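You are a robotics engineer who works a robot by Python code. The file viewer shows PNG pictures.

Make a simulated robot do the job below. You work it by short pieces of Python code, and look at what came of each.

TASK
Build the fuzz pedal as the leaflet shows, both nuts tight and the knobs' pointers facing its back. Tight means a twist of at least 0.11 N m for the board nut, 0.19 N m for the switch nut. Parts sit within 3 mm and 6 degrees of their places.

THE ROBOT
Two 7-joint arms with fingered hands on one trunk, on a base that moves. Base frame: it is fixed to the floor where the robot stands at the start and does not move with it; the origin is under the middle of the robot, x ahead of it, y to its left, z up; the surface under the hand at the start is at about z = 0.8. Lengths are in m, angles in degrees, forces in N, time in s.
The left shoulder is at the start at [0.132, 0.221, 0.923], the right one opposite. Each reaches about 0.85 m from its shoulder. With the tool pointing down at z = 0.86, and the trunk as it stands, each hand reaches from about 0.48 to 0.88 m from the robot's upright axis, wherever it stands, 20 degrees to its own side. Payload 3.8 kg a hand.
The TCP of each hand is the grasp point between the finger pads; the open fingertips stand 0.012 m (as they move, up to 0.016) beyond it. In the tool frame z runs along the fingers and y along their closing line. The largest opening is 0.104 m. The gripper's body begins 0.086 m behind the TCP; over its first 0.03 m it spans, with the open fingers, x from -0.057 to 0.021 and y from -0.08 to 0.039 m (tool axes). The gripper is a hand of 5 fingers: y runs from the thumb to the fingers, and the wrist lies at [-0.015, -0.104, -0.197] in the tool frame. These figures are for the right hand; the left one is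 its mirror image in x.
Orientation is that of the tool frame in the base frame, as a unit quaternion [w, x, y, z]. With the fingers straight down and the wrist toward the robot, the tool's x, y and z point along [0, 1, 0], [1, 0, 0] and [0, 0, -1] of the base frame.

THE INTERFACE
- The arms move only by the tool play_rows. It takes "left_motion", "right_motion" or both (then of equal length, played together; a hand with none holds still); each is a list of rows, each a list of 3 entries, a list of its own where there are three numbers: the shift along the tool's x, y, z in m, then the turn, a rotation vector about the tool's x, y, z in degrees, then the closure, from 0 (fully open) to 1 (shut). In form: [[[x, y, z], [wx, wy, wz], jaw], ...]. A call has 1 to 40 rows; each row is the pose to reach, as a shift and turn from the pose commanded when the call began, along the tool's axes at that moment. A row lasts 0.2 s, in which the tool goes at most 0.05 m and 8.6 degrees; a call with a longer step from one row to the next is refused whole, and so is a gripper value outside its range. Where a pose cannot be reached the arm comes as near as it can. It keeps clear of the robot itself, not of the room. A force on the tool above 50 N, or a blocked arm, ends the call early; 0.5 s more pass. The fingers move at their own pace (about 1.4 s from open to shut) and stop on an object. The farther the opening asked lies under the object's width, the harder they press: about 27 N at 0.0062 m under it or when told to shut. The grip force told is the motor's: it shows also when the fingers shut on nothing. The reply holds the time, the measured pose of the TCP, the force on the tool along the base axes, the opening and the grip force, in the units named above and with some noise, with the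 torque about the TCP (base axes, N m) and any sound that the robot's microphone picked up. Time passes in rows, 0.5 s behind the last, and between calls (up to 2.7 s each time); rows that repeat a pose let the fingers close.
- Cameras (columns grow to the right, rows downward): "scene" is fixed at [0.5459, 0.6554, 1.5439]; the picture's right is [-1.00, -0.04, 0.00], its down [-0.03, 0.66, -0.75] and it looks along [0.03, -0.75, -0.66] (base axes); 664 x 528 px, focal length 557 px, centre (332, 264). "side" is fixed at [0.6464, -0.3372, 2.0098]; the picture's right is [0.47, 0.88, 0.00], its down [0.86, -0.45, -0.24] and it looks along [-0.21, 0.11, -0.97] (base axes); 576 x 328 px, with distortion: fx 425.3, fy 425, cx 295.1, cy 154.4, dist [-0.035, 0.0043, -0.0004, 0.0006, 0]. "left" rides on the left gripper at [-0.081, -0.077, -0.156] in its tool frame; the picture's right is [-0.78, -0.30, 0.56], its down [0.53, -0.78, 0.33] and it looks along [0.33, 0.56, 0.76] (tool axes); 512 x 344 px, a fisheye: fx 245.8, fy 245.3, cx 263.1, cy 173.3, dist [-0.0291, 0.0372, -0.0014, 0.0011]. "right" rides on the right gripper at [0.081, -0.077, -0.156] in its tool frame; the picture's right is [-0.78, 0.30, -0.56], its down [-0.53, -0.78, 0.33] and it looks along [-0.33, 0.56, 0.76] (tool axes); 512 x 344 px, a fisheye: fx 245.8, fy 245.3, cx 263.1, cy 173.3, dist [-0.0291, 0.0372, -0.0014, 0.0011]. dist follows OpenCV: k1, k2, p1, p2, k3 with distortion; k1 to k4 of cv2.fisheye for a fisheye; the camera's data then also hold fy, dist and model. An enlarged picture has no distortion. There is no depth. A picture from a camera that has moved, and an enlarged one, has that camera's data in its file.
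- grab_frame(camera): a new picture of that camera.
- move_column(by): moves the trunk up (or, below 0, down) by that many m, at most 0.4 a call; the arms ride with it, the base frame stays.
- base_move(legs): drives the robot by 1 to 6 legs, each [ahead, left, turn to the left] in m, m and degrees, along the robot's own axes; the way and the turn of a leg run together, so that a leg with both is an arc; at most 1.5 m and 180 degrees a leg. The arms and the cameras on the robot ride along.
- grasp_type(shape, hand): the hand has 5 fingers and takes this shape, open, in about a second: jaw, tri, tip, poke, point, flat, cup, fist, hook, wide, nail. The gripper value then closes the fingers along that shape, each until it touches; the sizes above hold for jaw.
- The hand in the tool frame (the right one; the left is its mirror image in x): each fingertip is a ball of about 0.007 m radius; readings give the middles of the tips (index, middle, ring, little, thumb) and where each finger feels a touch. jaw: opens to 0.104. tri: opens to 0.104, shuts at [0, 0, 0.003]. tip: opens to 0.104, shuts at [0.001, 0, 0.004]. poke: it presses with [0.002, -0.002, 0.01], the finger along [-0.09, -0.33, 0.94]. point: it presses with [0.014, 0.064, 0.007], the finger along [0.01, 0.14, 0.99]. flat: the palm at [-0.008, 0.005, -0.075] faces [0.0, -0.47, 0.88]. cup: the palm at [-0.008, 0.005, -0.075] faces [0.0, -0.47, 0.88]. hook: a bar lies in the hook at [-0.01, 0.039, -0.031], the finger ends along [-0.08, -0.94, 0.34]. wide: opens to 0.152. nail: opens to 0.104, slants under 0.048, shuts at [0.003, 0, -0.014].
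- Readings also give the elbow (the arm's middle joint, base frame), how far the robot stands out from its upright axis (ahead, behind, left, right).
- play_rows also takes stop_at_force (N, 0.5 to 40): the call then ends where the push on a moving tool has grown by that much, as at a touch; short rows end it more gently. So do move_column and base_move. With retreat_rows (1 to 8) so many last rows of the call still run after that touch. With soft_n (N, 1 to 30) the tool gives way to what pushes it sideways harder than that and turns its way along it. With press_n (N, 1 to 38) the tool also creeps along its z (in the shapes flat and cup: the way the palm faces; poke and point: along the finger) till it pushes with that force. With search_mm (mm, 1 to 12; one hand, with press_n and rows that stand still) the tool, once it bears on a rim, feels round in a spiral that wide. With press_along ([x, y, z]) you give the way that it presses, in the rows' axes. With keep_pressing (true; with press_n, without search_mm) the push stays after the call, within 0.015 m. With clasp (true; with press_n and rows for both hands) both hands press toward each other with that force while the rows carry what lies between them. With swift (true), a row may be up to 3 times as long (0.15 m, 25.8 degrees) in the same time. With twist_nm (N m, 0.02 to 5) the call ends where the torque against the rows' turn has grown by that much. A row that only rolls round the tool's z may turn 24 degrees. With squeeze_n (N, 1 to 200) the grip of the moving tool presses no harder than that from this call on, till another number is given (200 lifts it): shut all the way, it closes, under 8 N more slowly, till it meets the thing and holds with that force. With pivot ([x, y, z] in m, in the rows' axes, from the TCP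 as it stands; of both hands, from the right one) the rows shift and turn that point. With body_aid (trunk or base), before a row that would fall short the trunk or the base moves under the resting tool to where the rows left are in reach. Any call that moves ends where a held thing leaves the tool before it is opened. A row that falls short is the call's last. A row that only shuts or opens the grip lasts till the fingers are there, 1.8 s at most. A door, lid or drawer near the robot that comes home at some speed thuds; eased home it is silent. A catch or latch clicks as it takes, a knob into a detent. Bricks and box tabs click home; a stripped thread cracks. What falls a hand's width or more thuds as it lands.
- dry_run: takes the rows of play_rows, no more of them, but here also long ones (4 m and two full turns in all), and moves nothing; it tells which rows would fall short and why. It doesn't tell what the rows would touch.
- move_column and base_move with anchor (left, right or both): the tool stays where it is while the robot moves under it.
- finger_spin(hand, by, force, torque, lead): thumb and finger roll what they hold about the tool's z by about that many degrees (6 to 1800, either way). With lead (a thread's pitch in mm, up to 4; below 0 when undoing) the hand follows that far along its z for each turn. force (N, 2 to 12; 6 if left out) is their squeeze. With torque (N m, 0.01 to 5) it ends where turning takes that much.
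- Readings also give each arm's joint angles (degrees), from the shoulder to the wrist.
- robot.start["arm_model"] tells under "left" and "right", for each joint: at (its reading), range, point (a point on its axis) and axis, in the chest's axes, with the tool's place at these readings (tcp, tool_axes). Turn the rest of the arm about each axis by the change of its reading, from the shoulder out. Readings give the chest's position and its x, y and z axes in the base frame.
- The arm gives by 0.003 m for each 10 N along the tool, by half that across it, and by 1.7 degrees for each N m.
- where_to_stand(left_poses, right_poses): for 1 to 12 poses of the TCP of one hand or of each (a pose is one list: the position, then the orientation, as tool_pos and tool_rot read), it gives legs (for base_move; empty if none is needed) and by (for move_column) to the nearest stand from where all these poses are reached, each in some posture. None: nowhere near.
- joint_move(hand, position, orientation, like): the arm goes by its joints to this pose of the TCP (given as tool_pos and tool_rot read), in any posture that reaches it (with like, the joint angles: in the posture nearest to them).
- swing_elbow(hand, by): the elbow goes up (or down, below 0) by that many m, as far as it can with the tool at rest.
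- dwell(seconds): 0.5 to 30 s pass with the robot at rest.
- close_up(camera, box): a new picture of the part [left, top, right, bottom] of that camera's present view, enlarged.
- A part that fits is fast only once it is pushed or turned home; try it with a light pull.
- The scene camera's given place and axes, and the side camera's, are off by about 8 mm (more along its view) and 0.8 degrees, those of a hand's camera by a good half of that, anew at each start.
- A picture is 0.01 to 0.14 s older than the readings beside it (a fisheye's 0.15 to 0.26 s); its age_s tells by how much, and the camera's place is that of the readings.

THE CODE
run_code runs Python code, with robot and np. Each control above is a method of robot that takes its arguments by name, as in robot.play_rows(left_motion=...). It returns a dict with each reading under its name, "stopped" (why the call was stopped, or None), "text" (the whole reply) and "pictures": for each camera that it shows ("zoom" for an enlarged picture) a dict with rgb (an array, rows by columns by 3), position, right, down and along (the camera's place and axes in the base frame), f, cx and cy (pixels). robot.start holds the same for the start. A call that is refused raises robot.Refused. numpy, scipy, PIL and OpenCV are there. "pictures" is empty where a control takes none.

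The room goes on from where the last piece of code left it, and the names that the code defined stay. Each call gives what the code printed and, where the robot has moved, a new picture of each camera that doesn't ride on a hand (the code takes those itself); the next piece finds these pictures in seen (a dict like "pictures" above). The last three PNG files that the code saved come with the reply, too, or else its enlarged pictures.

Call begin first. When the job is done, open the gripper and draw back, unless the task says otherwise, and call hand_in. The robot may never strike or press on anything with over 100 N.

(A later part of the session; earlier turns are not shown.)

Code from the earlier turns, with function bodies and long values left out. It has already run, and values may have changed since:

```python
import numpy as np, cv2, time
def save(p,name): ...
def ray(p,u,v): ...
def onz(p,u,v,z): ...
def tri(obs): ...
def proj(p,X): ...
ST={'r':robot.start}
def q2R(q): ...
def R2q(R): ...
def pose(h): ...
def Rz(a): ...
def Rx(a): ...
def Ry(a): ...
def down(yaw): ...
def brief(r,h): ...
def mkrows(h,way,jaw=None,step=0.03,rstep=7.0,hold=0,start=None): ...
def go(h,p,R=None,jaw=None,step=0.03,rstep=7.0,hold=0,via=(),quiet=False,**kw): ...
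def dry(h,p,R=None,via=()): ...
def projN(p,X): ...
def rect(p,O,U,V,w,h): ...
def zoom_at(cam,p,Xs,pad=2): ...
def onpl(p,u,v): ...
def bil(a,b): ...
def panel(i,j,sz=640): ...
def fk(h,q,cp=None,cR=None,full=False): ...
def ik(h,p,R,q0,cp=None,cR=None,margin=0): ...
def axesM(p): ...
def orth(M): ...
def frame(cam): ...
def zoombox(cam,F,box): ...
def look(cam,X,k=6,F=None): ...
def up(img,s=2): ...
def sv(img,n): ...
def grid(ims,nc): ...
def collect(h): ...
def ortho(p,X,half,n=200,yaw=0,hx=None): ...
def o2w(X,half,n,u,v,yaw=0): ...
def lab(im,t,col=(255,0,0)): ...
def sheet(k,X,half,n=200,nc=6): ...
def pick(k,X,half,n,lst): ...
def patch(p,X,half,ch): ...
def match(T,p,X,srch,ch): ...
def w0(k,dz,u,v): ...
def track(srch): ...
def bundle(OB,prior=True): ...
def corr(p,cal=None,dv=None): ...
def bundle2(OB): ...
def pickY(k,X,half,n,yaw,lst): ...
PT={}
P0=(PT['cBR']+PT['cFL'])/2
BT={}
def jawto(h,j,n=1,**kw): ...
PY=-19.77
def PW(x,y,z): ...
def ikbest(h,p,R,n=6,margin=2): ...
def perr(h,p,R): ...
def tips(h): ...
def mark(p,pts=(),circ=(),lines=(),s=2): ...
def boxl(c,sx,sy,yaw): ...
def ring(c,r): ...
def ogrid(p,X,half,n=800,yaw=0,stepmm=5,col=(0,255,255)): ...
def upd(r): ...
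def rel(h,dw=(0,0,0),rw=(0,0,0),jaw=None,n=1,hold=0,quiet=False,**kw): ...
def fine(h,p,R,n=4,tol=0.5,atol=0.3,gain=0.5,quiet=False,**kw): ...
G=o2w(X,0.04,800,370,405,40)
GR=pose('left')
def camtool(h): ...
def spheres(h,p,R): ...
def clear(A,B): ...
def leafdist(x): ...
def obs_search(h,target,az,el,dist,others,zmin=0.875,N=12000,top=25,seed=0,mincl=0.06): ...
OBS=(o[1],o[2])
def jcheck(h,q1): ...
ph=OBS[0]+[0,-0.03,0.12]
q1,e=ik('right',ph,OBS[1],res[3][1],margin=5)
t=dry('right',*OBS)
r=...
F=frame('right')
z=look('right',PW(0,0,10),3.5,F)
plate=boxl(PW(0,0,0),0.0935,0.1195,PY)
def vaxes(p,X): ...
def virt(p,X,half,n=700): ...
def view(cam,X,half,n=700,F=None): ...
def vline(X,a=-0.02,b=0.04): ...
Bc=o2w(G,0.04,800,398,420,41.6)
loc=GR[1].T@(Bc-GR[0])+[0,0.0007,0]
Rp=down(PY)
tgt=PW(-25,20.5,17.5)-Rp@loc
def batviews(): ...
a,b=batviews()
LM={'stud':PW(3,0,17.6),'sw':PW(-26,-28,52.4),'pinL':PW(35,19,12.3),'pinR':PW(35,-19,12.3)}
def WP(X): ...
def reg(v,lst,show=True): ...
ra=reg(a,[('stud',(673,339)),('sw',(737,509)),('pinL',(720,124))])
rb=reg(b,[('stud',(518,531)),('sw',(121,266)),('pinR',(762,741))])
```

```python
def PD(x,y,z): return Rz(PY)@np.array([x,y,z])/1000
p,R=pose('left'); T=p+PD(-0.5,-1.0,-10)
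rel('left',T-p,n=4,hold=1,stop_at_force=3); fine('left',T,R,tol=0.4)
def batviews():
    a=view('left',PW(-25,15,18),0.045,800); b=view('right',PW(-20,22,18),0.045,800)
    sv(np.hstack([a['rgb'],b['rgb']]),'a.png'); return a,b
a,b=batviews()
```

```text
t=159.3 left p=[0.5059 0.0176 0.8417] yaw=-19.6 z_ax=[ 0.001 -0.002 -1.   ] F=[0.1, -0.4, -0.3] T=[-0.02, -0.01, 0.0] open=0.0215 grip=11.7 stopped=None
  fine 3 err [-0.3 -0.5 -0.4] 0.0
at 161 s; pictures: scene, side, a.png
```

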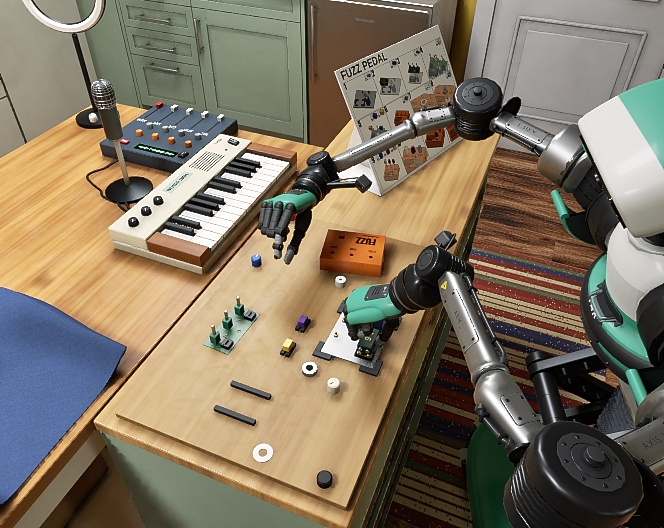

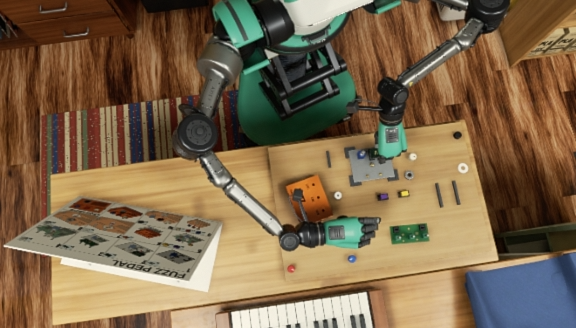

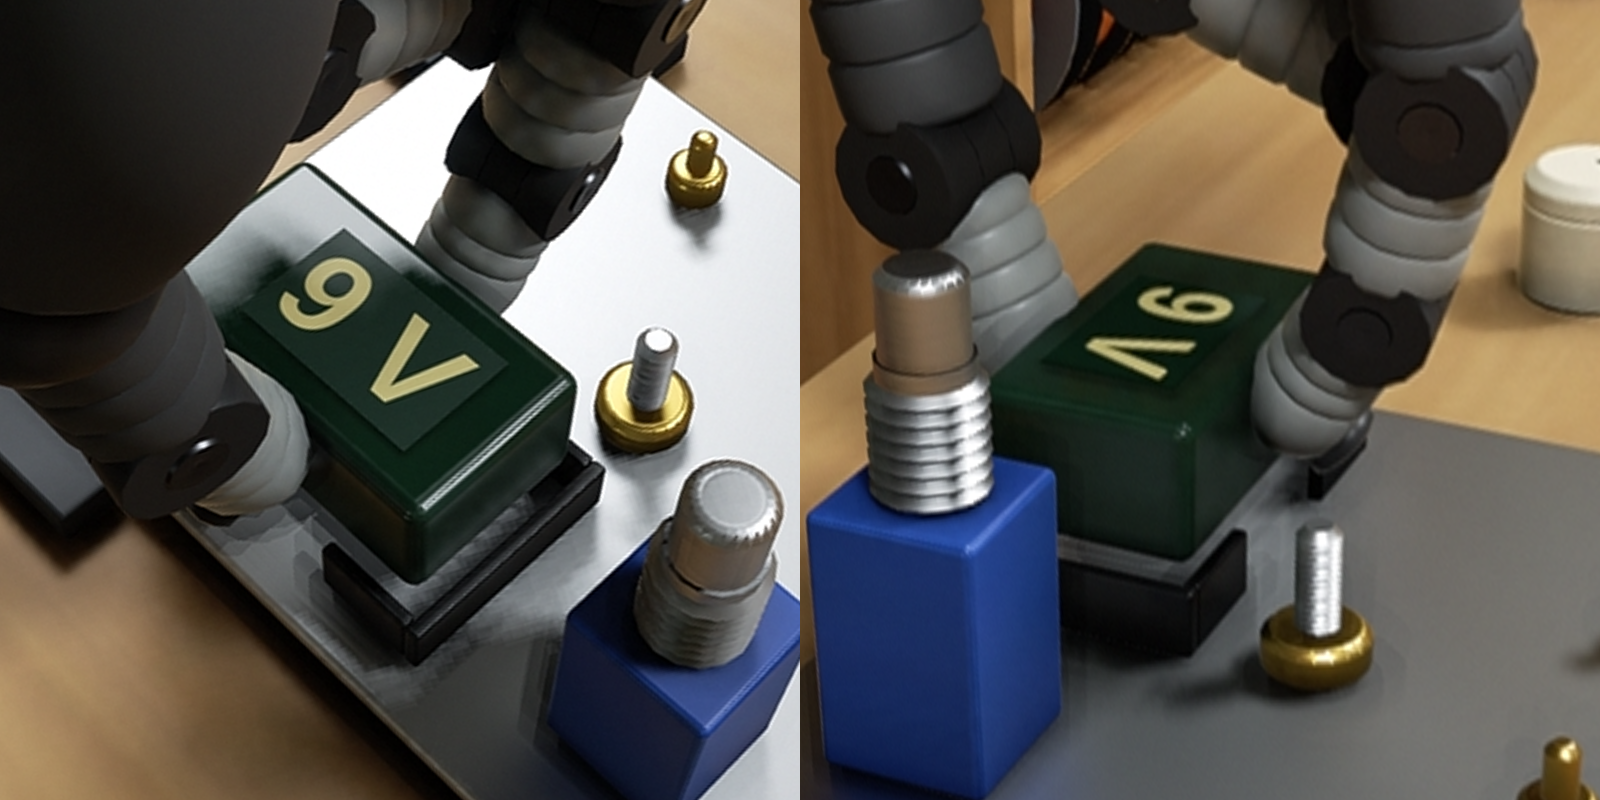

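```python
ra=reg(a,[('stud',(658,341)),('sw',(732,497)),('pinL',(705,137))])
for n,ua,ub in [('BR top',(563,380),(383,430)),('V tip',(385,395),(292,345))]:
    X,e=tri([(ra,*ua),(rb,*ub)]); print(n,WP(X).round(1),e)
r=rel('left',[0,0,-0.013],n=10,stop_at_force=4); print(WP(pose('left')[0]))
a,b=batviews()
```

```text
reg [[-6.2, 3.7], [-7.4, 0.5], [-6.6, 6.8]]
BR top [-12.8   1.1  25.1] [0.0, 0.0]
V tip [-28.8  12.3  26.9] [0.0, 0.0]
  extra: {'stopped in row 5 (left hand)': "the force on the tool changed by as much as was asked; the commanded pose now lies on the row's line, as far along as the tool got"}
t=162.9 left p=[0.506  0.0191 0.8423] yaw=-19.6 z_ax=[ 0.002 -0.003 -1.   ] F=[0.7, -0.5, 1.1] T=[0.0, -0.04, -0.02] open=0.0214 grip=11.5 stopped=stopped in row 5 (left hand): the force on the tool changed by as much as was asked; the commanded pose now lies on the row's line, as far along as the tool got
[-22.7336  20.0019  24.713 ]
at 163 s; pictures: scene, side, a.png
```

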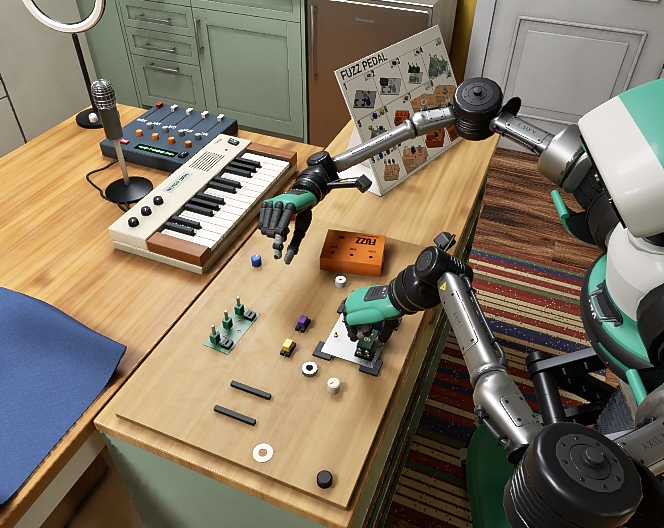

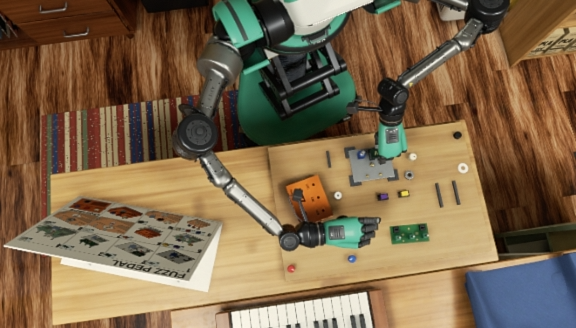

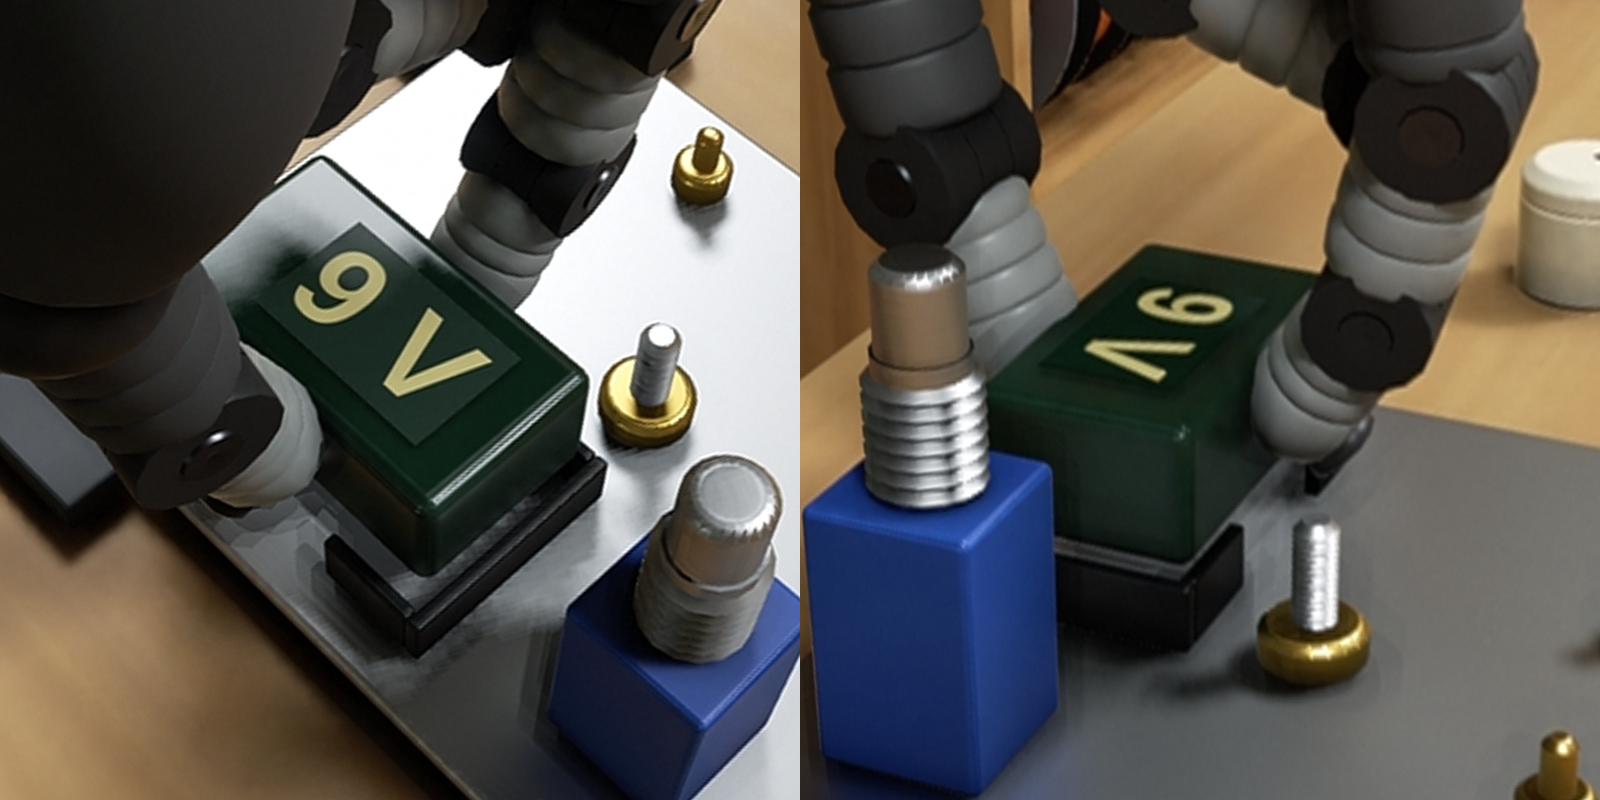

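```python
ra=reg(a,[('stud',(659,335)),('sw',(730,492)),('pinL',(712,132))]); rb=reg(b,[('stud',(515,525)),('sw',(118,259)),('pinR',(759,736))])
for n,ua,ub in [('BR top',(577,375),(381,432)),('V tip',(398,388),(291,347)),('FR top',(433,501),(185,387))]:
    X,e=tri([(ra,*ua),(rb,*ub)]); print(n,WP(X).round(1),e)
s=robot.close_up(camera='scene',box=[340,320,400,380])['pictures']['zoom']; sv(up(s['rgb'],2),'a.png')
```

```text
reg [[-6.2, -4.7], [-6.2, -8.8], [-3.7, -0.9]]
  reg [[-1.8, -6.8], [2.5, -14.6], [-1.8, -8.1]]
BR top [-12.   -0.1  24.9] [0.0002, 0.0002]
V tip [-27.9  11.3  26.5] [0.0002, 0.0002]
FR top [-34.5  -0.8  25.8] [0.0001, 0.0001]
at 163 s; pictures: a.png
```

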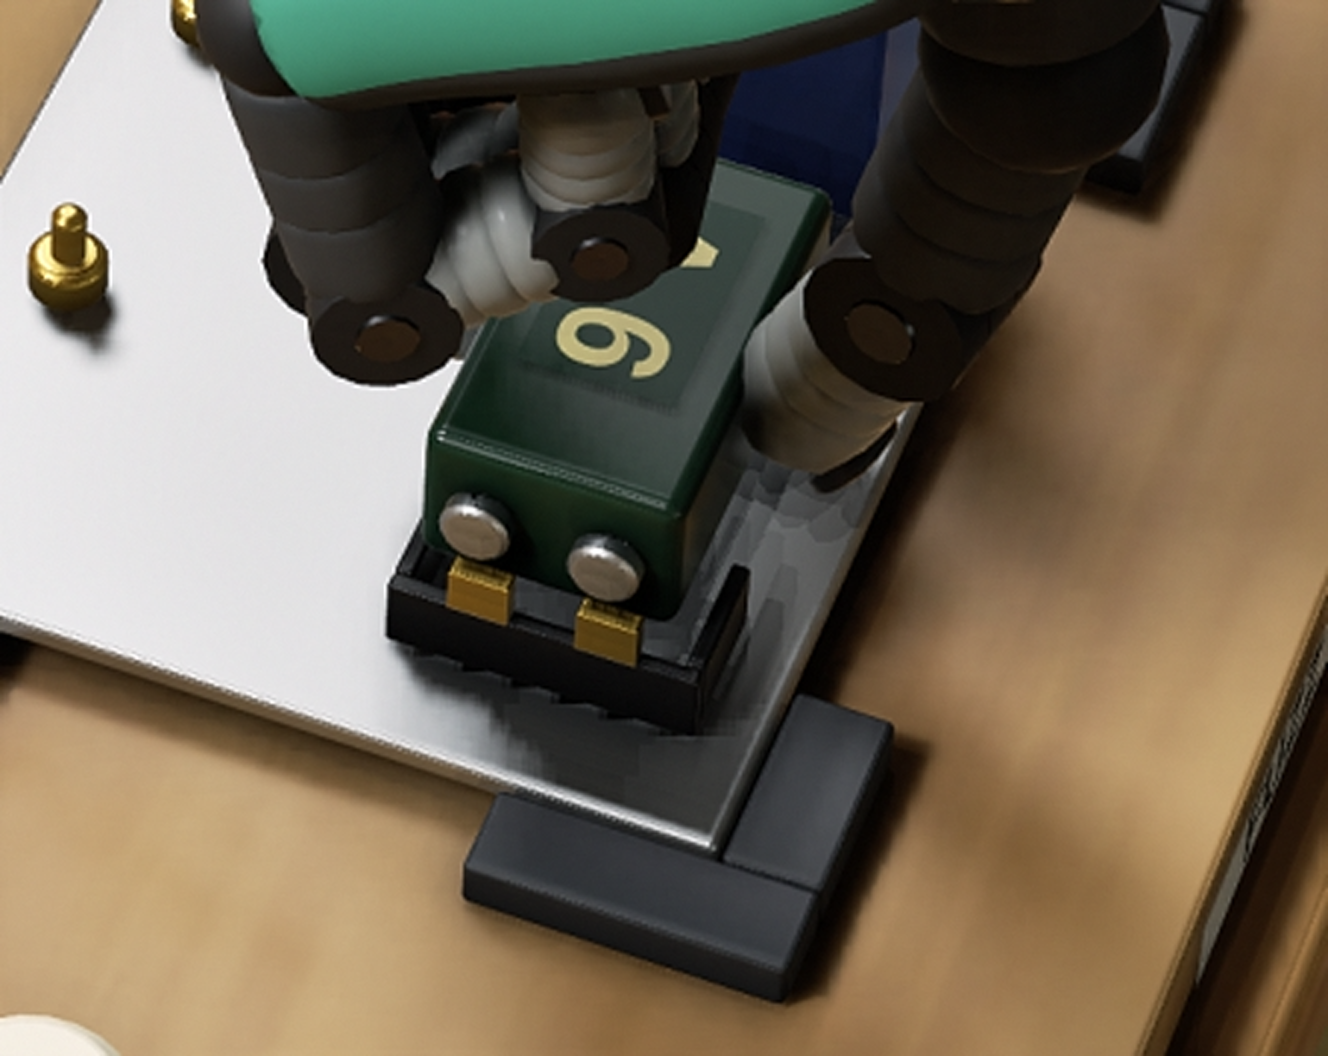

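```python
r=rel('left',PD(-1.6,0,1.2),n=2,hold=1); print(WP(pose('left')[0]))
r=rel('left',[0,0,-0.013],n=10,stop_at_force=4); print(WP(pose('left')[0]))
a,b=batviews()
s=robot.close_up(camera='scene',box=[340,320,400,380])['pictures']['zoom']; sv(s['rgb'],'b.png')
```

```text
t=163.5 left p=[0.5064 0.0187 0.8418] yaw=-19.6 z_ax=[ 0.001 -0.002 -1.   ] F=[-0.3, -0.2, 0.1] T=[0.01, 0.02, 0.0] open=0.0214 grip=12.5 stopped=None
[-22.2219  19.7608  24.213 ]
  extra: {'stopped in row 10 (left hand)': "the force on the tool changed by as much as was asked; the commanded pose now lies on the row's line, as far along as the tool got"}
t=166.1 left p=[0.5036 0.0192 0.8333] yaw=-19.6 z_ax=[ 0.001 -0.002 -1.   ] F=[-0.2, -0.9, 0.1] T=[0.03, -0.02, -0.02] open=0.0214 grip=12.3 stopped=stopped in row 10 (left hand): the force on the tool changed by as much as was asked; the commanded pose now lies on the row's line, as far along as the tool got
[-25.0259  19.2842  15.713 ]
at 166 s; pictures: scene, side, a.png, b.png
```

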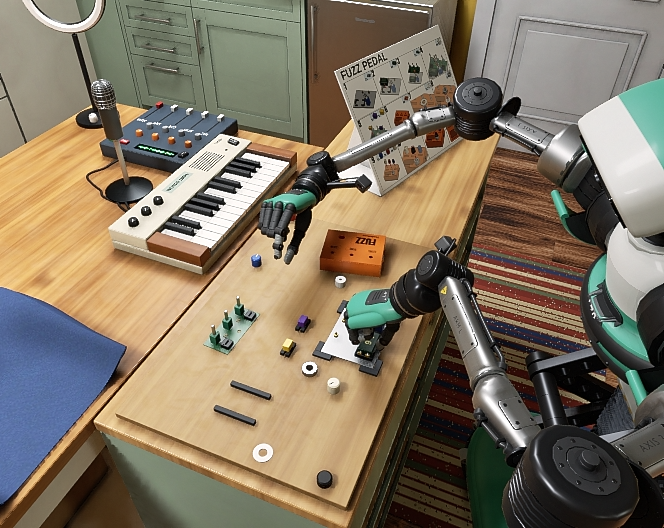

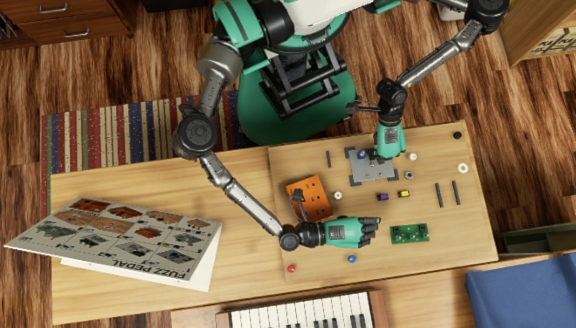

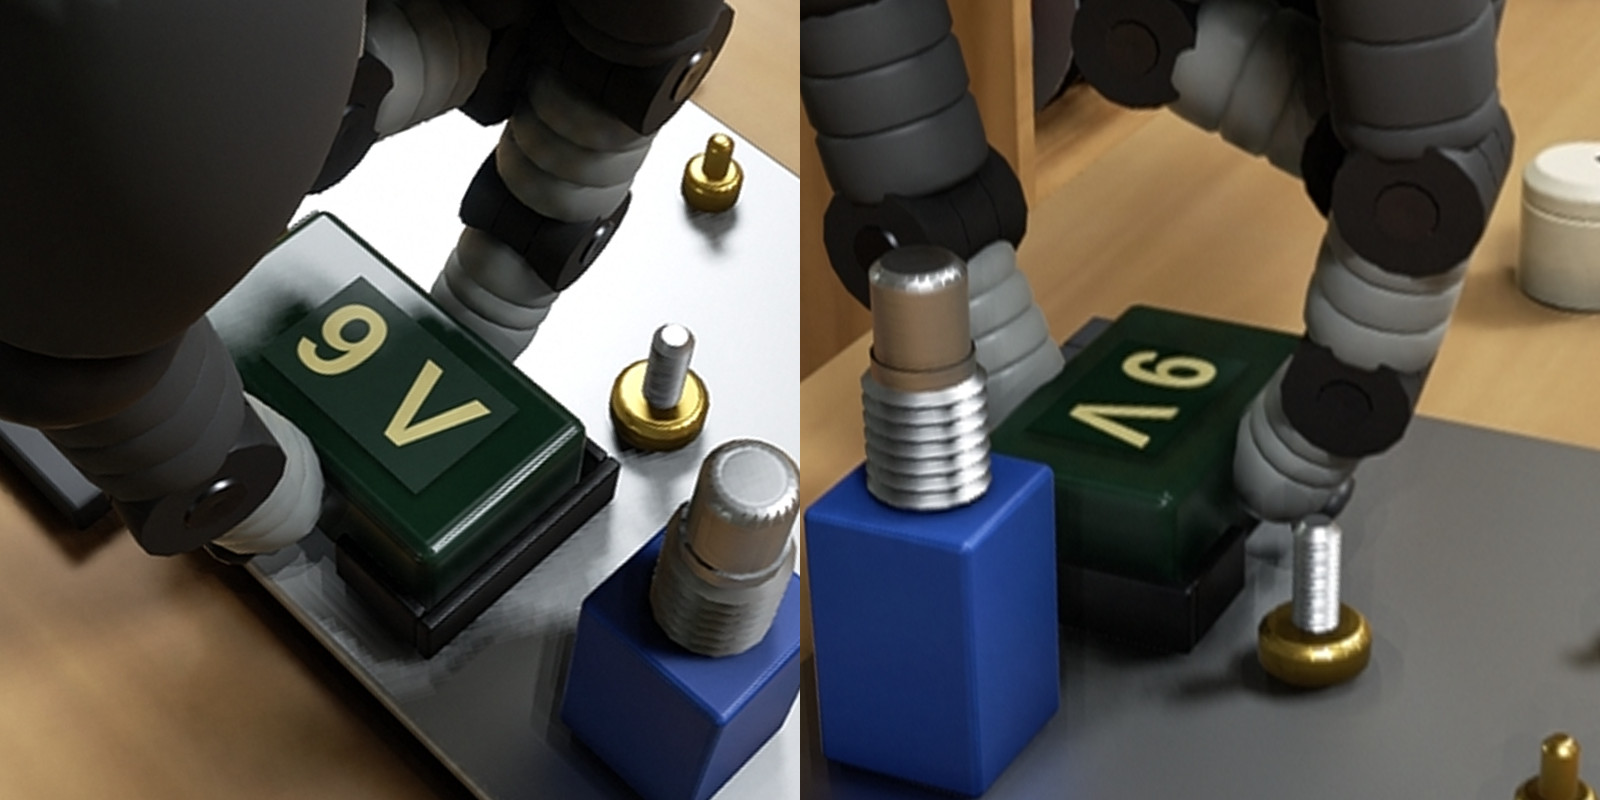

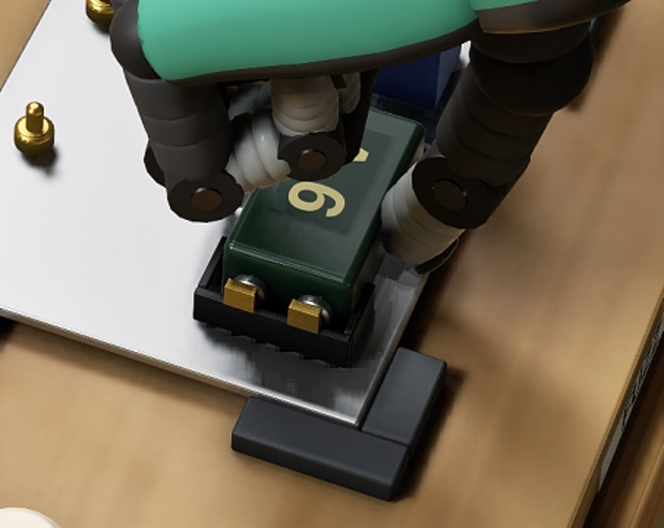

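```python
r=rel('left',n=1,hold=7,press_n=6); print(WP(pose('left')[0]))
r=jawto('left',0.62,2); brief(r,'left')
r=rel('left',[0,0,0.07],n=8,hold=1)
a,b=batviews()
```

```text
t=167.8 left p=[0.5041 0.0201 0.8325] yaw=-19.6 z_ax=[ 0.003 -0.005 -1.   ] F=[-0.9, 1.6, 5.5] T=[0.01, 0.05, -0.01] open=0.0214 grip=11.8 stopped=None
[-24.8598  20.3003  14.913 ]
t=170.3 left p=[0.5034 0.0184 0.8334] yaw=-19.6 z_ax=[ 0.001 -0.002 -1.   ] F=[0.2, 0.3, 0.4] T=[0.0, 0.02, -0.01] open=0.0389 grip=0.1 stopped=None
t=172.5 left p=[0.5036 0.0193 0.8997] yaw=-19.6 z_ax=[ 0.001 -0.002 -1.   ] F=[0.0, 0.0, 0.4] T=[-0.02, -0.01, -0.02] open=0.0389 grip=0.1 stopped=None
at 172 s; pictures: scene, side, a.png
```

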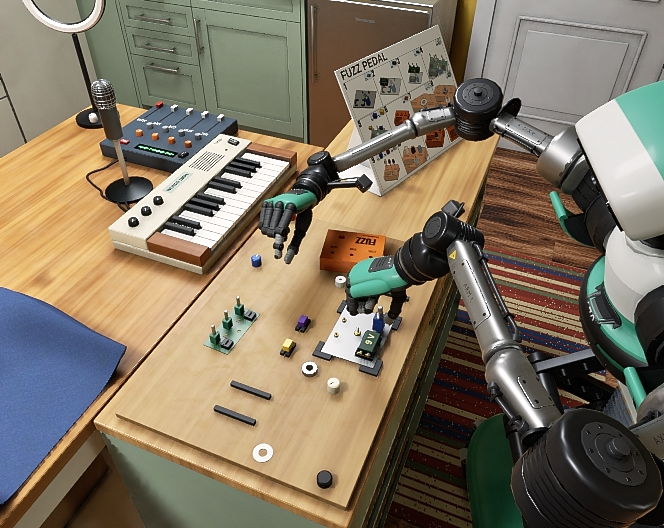

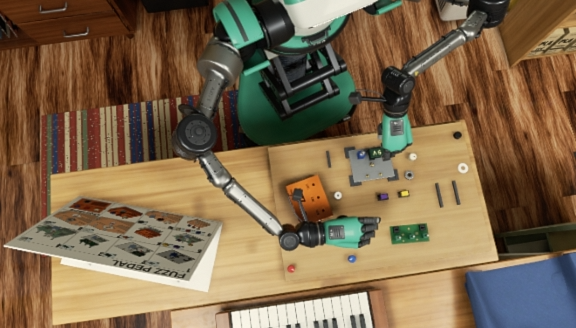

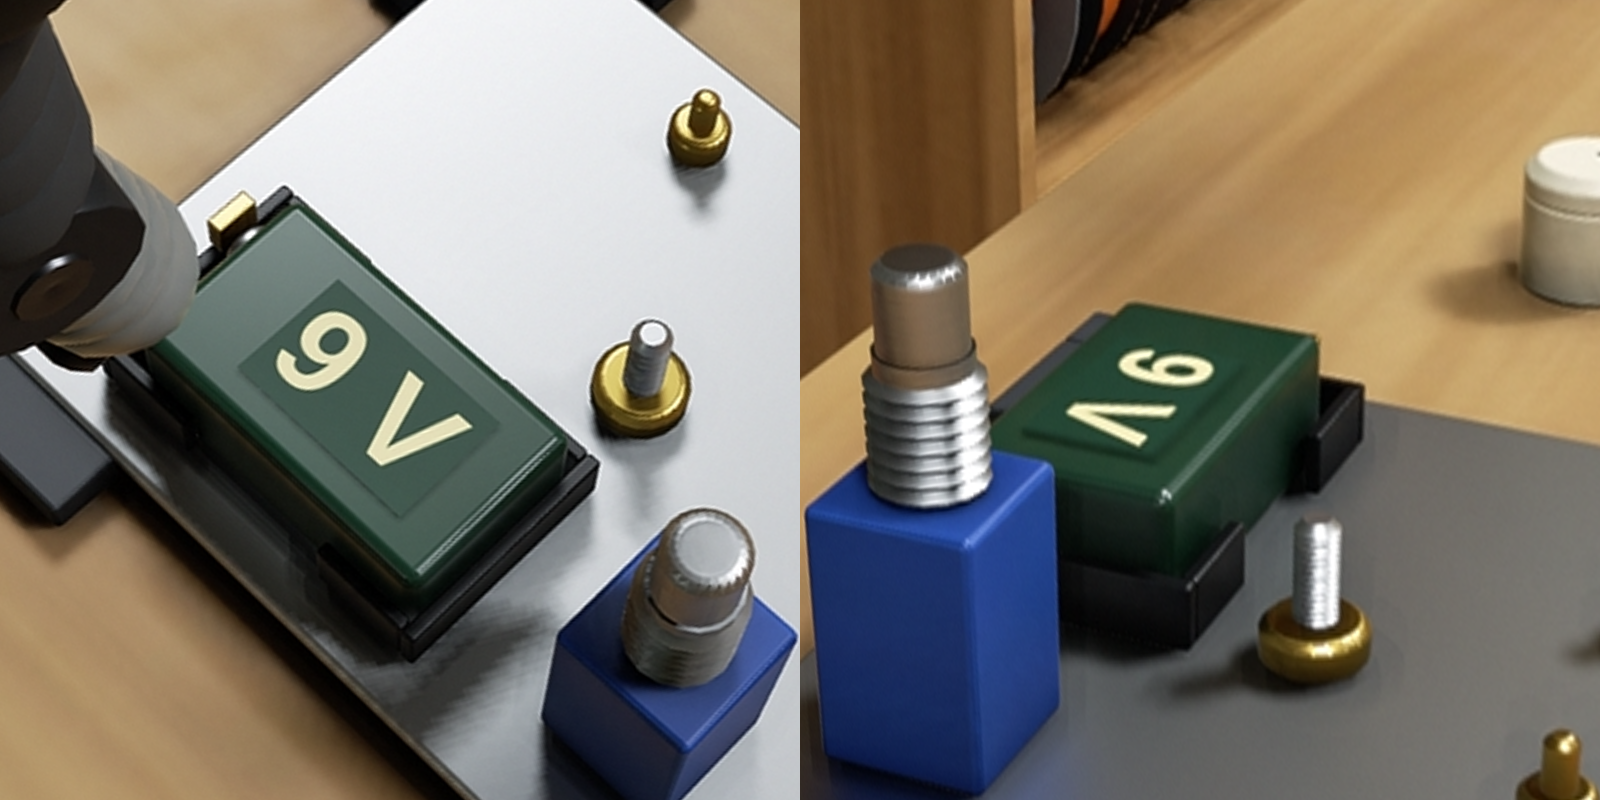

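```python
jawto('left',0.8,2)
p,R=pose('left')
v=view('right',p+[0,0,0.035],0.07,900)
L=[[p+R@np.array([x,-0.06,z]),p+R@np.array([x,0.06,z])] for x in (0.025,) for z in (0.01,0,-0.01,-0.02,-0.03,-0.04)]
sv(mark(v,circ=[(t,0.007) for t in tips('left')],lines=L,s=1),'a.png')
v2=view('scene',p+[0,0,0.035],0.07,900); sv(v2['rgb'],'b.png')
```

```text
at 174 s; pictures: scene, side, a.png, b.png
```

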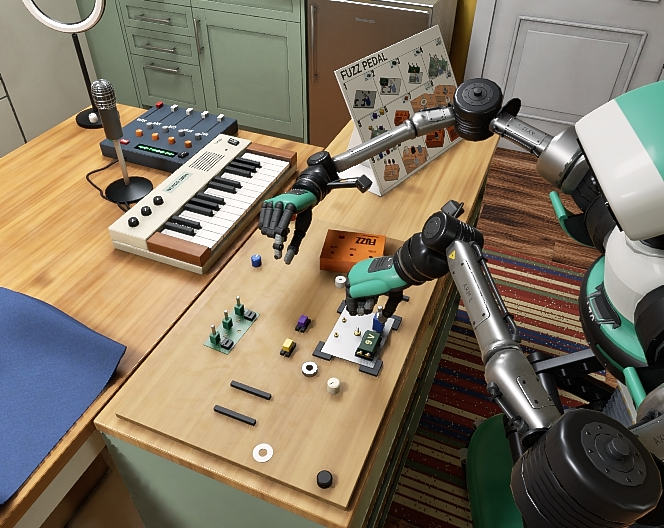

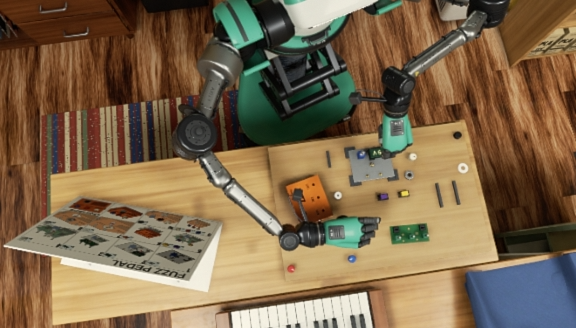

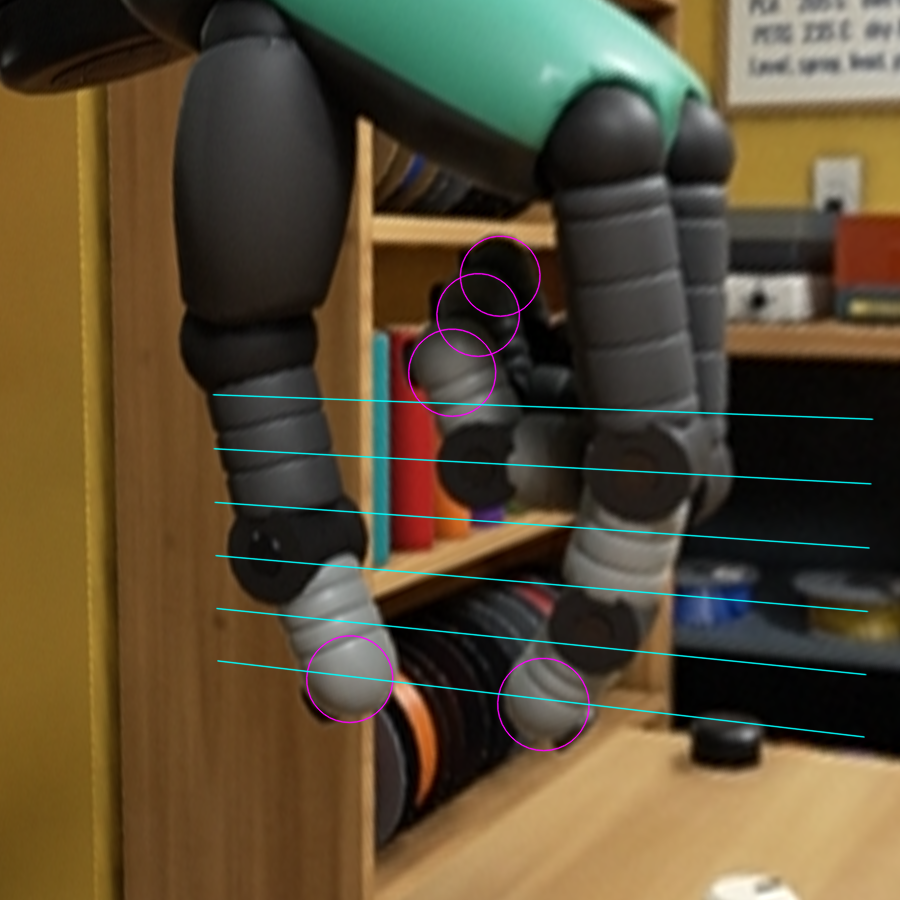

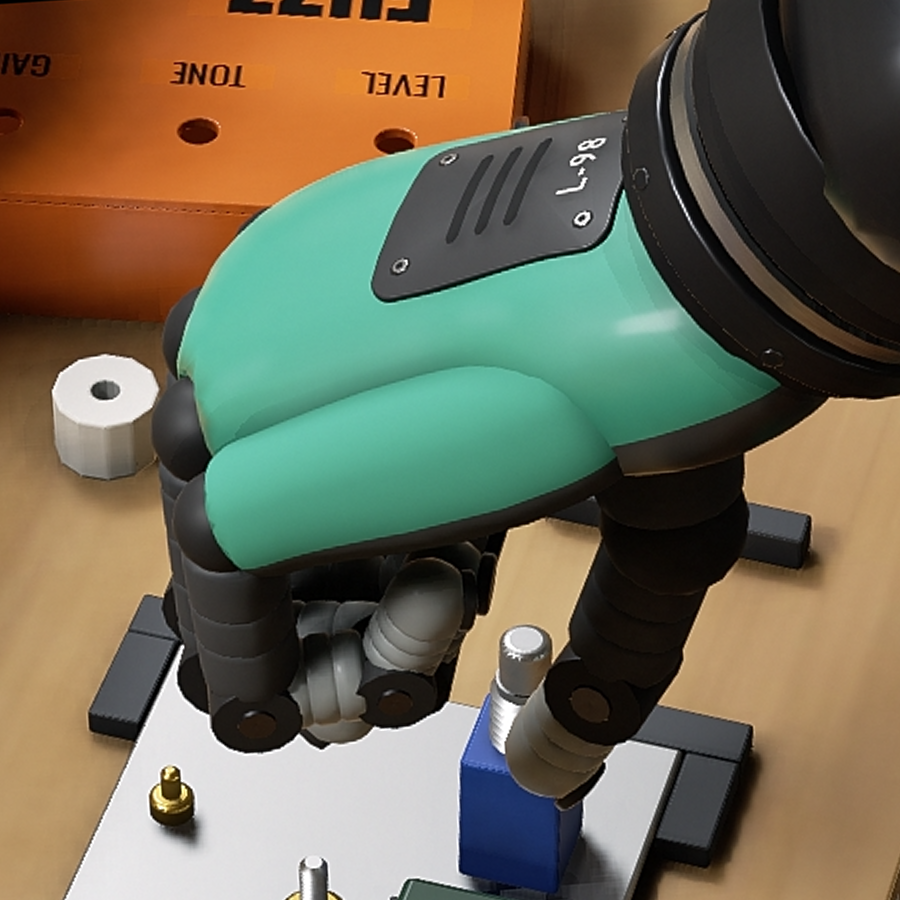

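```python
BYAW=-22.9; POT=BT['hole']+Rz(BYAW)@[0.023,0,0]; print(POT,BT['s2'])
Gb=np.array([BT['s2'][0],BT['s2'][1],0.8325])
for d in ([0,0,0],[0,-0.06,0],[-0.02,-0.06,0.0]):
    print(d,[round(clear(spheres('right',OBS[0]+d,OBS[1]),spheres('left',Gb+[0,0,z],down(BYAW))),3) for z in (0,0.04,0.08)])
q,e=ik('right',OBS[0]+[0,-0.06,0],OBS[1],np.array(ST['r']['right_joint angles'])); pts=fk('right',q,full=True)[2]
print([round(leafdist(pts[3]+(pts[5]-pts[3])*s),3) for s in np.linspace(0,1,6)])
print(dry('left',Gb,down(BYAW),via=[(Gb+[0,0,0.07],down(BYAW))]).split('\n')[0])
```

```text
[ 0.7514 -0.0161  0.8134] [ 0.7513 -0.0163  0.8534]
[0, 0, 0] [np.float64(0.012), np.float64(0.036), np.float64(0.067)]
[0, -0.06, 0] [np.float64(0.066), np.float64(0.082), np.float64(0.106)]
[-0.02, -0.06, 0.0] [np.float64(0.063), np.float64(0.08), np.float64(0.104)]
[np.float64(0.261), np.float64(0.221), np.float64(0.179), np.float64(0.142), np.float64(0.13), np.float64(0.149)]
every row is in reach
at 174 s; pictures: scene, side
```

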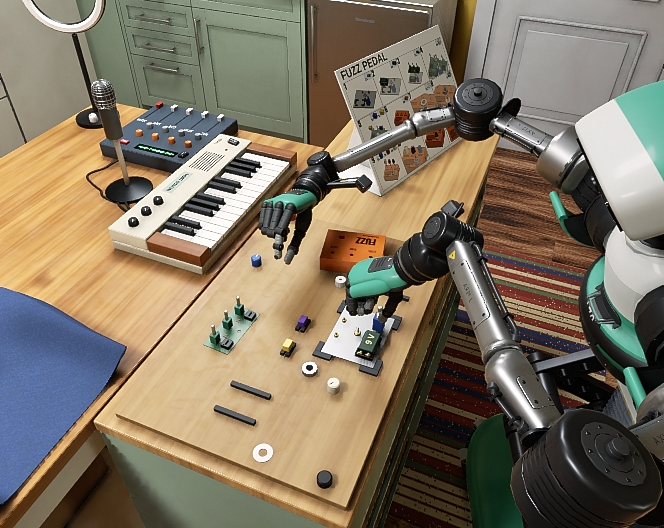

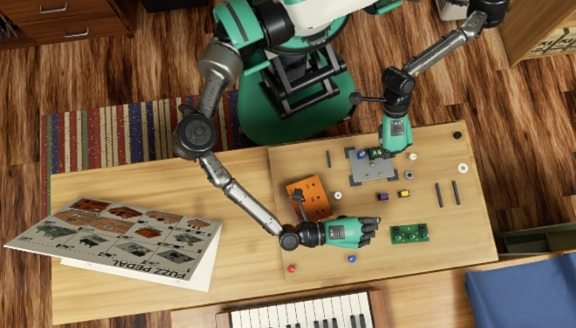

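```python
go('right',OBS[0]+[0,-0.05,0.0],OBS[1],step=0.02)
Rb=down(BYAW)
go('left',Gb+[0,0,0.045],Rb,jaw=0.72,via=[([0.52,0.02,0.92],None),(Gb+[0,0,0.08],Rb)],step=0.025,hold=1); fine('left',Gb+[0,0,0.045],Rb)
def boardviews(n=800):
    a=view('left',POT+[0,0,0.02],0.06,n); b=view('right',POT+[0,0,0.02],0.06,n)
    pts=[BT[k] for k in('FL','FR','BR','hole','hL','hR','s1','s2','s3')]; cs=[(t,0.007) for t in tips('left')[[0,4]]]
    sv(np.hstack([mark(a,pts,cs,s=1),mark(b,pts,cs,s=1)]),'a.png'); return a,b
a,b=boardviews()
```

```text
t=174.9 right p=[ 0.6582 -0.1561  0.9063] yaw=55.5 z_ax=[ 0.165  0.744 -0.647] F=[0.0, 0.2, -0.1] T=[0.0, 0.02, -0.03] open=0.021 grip=0.0 stopped=None
t=178.3 left p=[ 0.7511 -0.0181  0.8766] yaw=-23.3 z_ax=[ 0.001 -0.002 -1.   ] F=[1.3, 0.2, -0.8] T=[-0.02, 0.01, -0.02] open=0.0252 grip=0.1 stopped=None
  fine 3 err [-0.1 -0.2 -0.1] 0.25
at 181 s; pictures: scene, side, a.png
```

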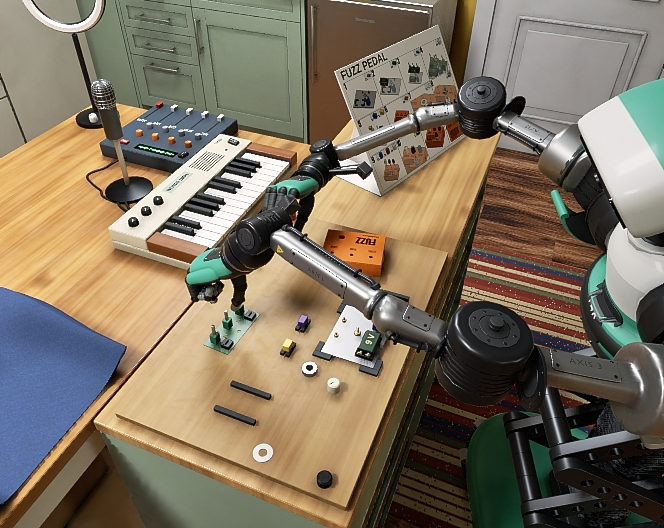

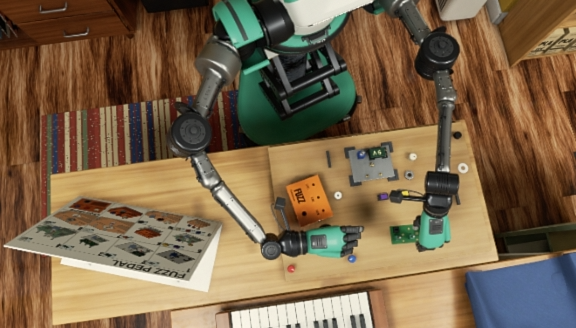

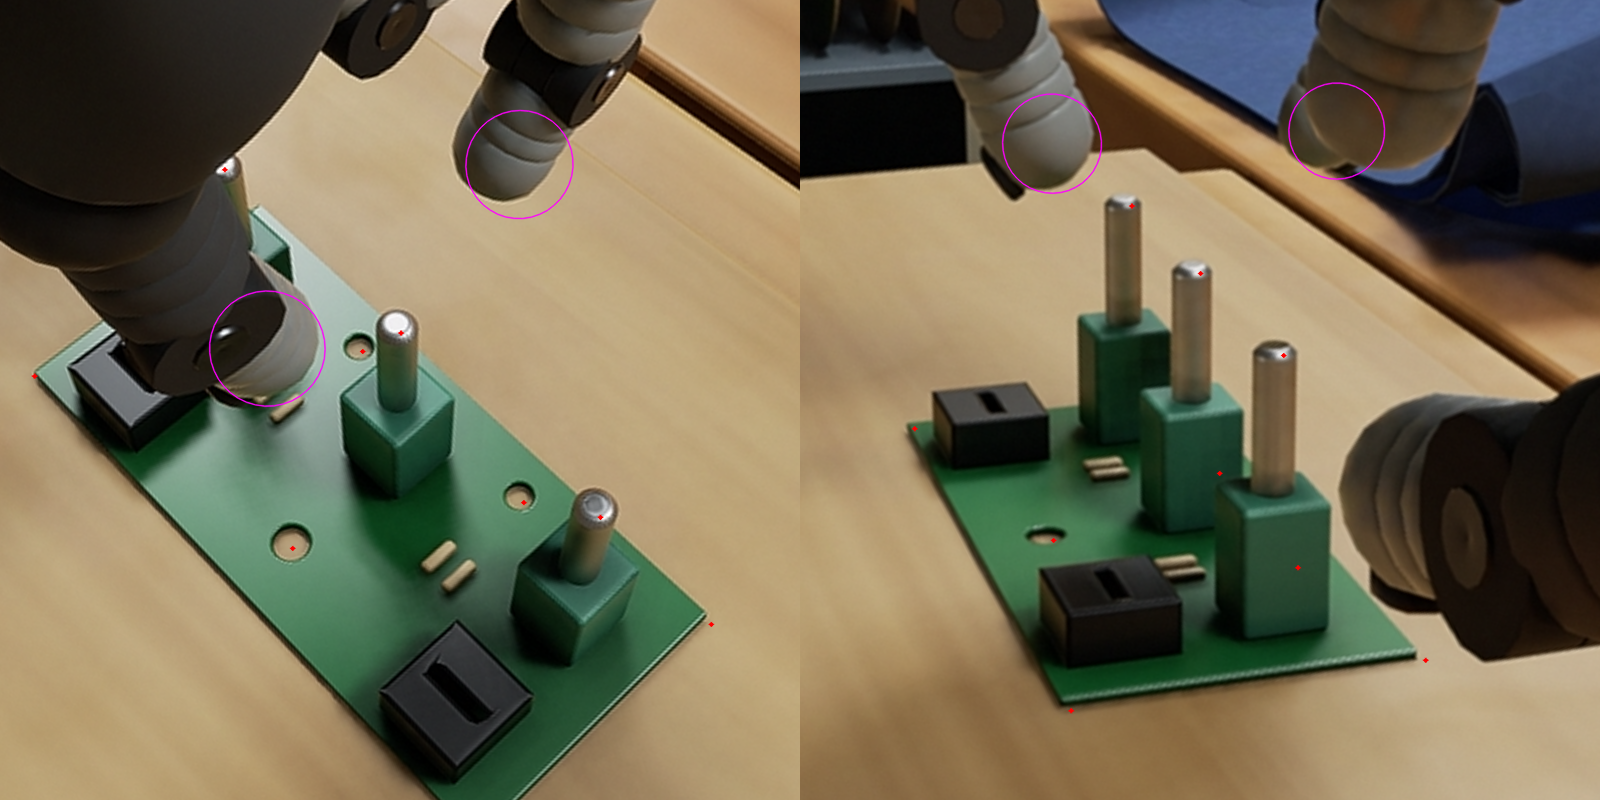

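```python
r=rel('left',[0,0,-0.03],n=6,stop_at_force=3); fine('left',Gb+[0,0,0.012],Rb,n=2)
r=rel('left',[0,0,-0.012],n=4,stop_at_force=3); fine('left',Gb,Rb,n=3)
print(ST['r']['left_fingertips'],ST['r'].get('left_touch'))
a=view('left',POT+[0,0,0.02],0.03,800); b=view('right',POT+[0,0,0.02],0.04,800)
cs=[(t,0.007) for t in tips('left')[[0,4]]]
sv(np.hstack([mark(a,[BT['s2']],cs,s=1),mark(b,[BT['s2']],cs,s=1)]),'a.png')
```

```text
t=182.8 left p=[ 0.7505 -0.0162  0.8473] yaw=-23.0 z_ax=[ 0.006 -0.001 -1.   ] F=[-0.3, 0.2, -0.4] T=[0.02, 0.04, 0.02] open=0.0252 grip=0.0 stopped=None
  fine 1 err [-0.   0.5  1.4] 0.36
t=185.5 left p=[ 0.7521 -0.0163  0.834 ] yaw=-23.0 z_ax=[-0.003  0.005 -1.   ] F=[-0.3, 0.5, 0.1] T=[0.0, 0.01, 0.01] open=0.0252 grip=0.0 stopped=None
  fine 2 err [-0.1 -0.2  0.6] 0.25
[[-0.0003, 0.0207, 0.004], [0.0092, -0.0039, -0.0464], [0.0255, -0.0067, -0.0552], [0.0369, -0.0076, -0.0617], [0.0005, -0.0219, 0.0028]] None
at 188 s; pictures: scene, side, a.png
```

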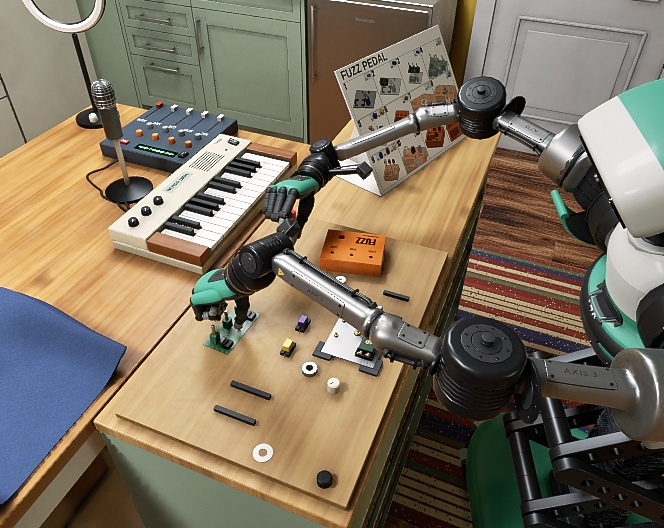

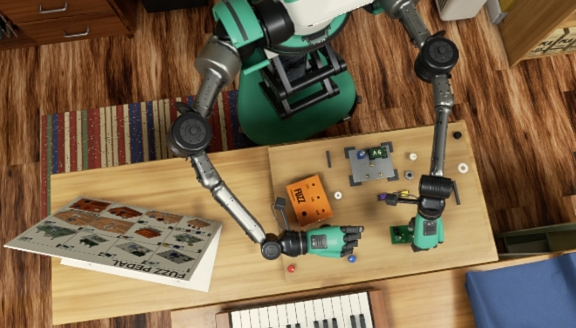

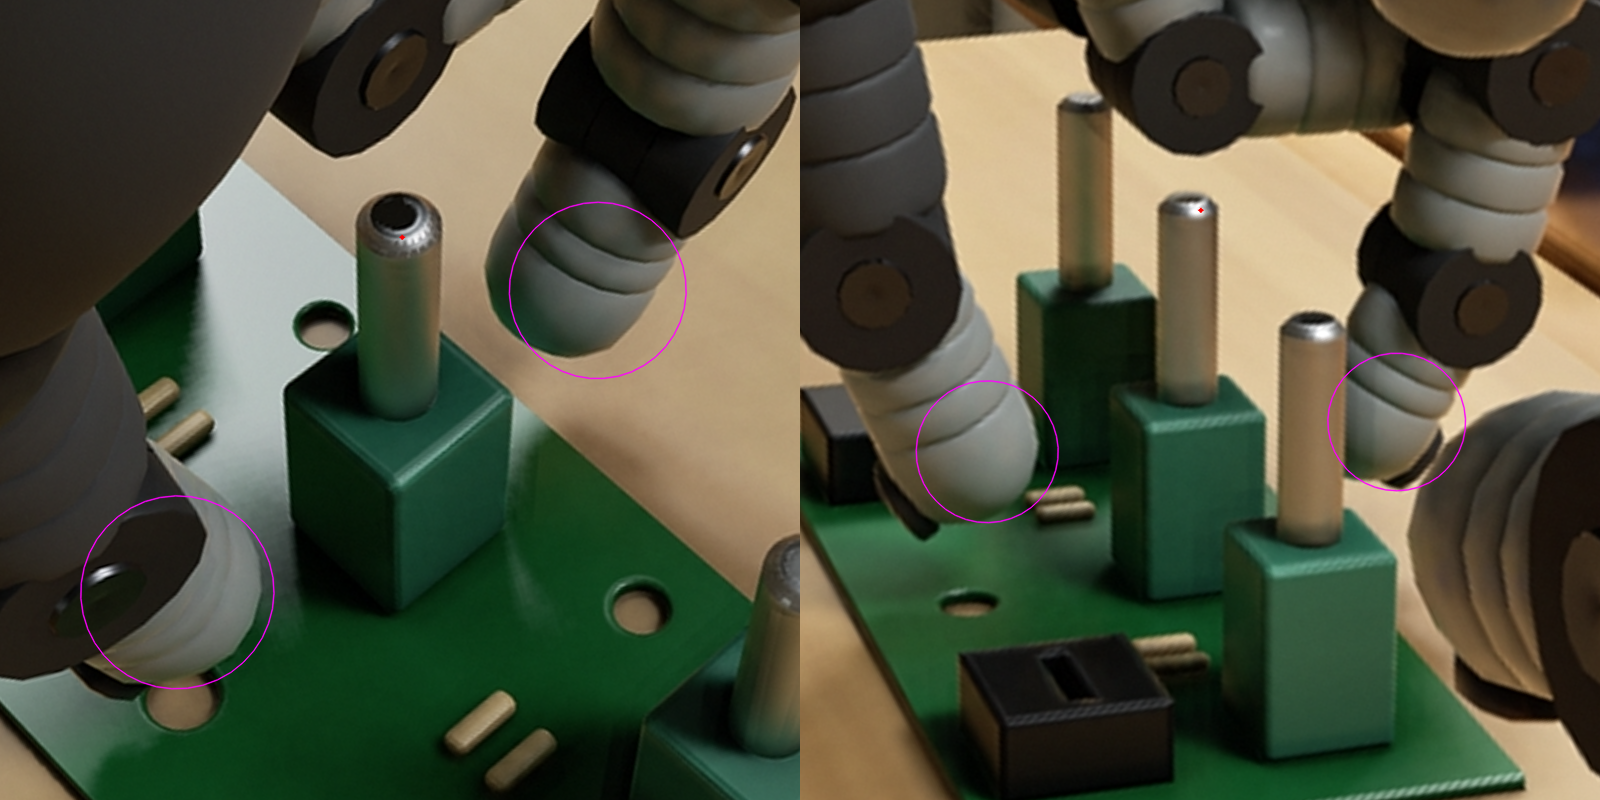

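```python
ra=reg(a,[(BT['s2'],(394,213))]); rb=reg(b,[(BT['s2'],(388,198))])
for n,ua,ub in [('index',(565,278),(584,421)),('thumb',(168,590),(174,455)),('pot FR top',(393,484),(349,428)),('hole',(183,700),(169,603))]:
    X,e=tri([(ra,*ua),(rb,*ub)]); print(n,(Rz(-BYAW)@(X-POT)*1000).round(1),e)
```

```text
reg [[-7.7, -23.7]]
  reg [[-12.4, -11.7]]
index [20.6  0.8 13.5] [0.0008, 0.0008]
thumb [-22.4  -0.5  15.5] [0.0003, 0.0003]
pot FR top [-5.9 -6.5 18.7] [0.0, 0.0]
hole [-23.3  -1.3   0.1] [0.0001, 0.0001]
at 188 s; pictures: none, as the robot has not moved
```

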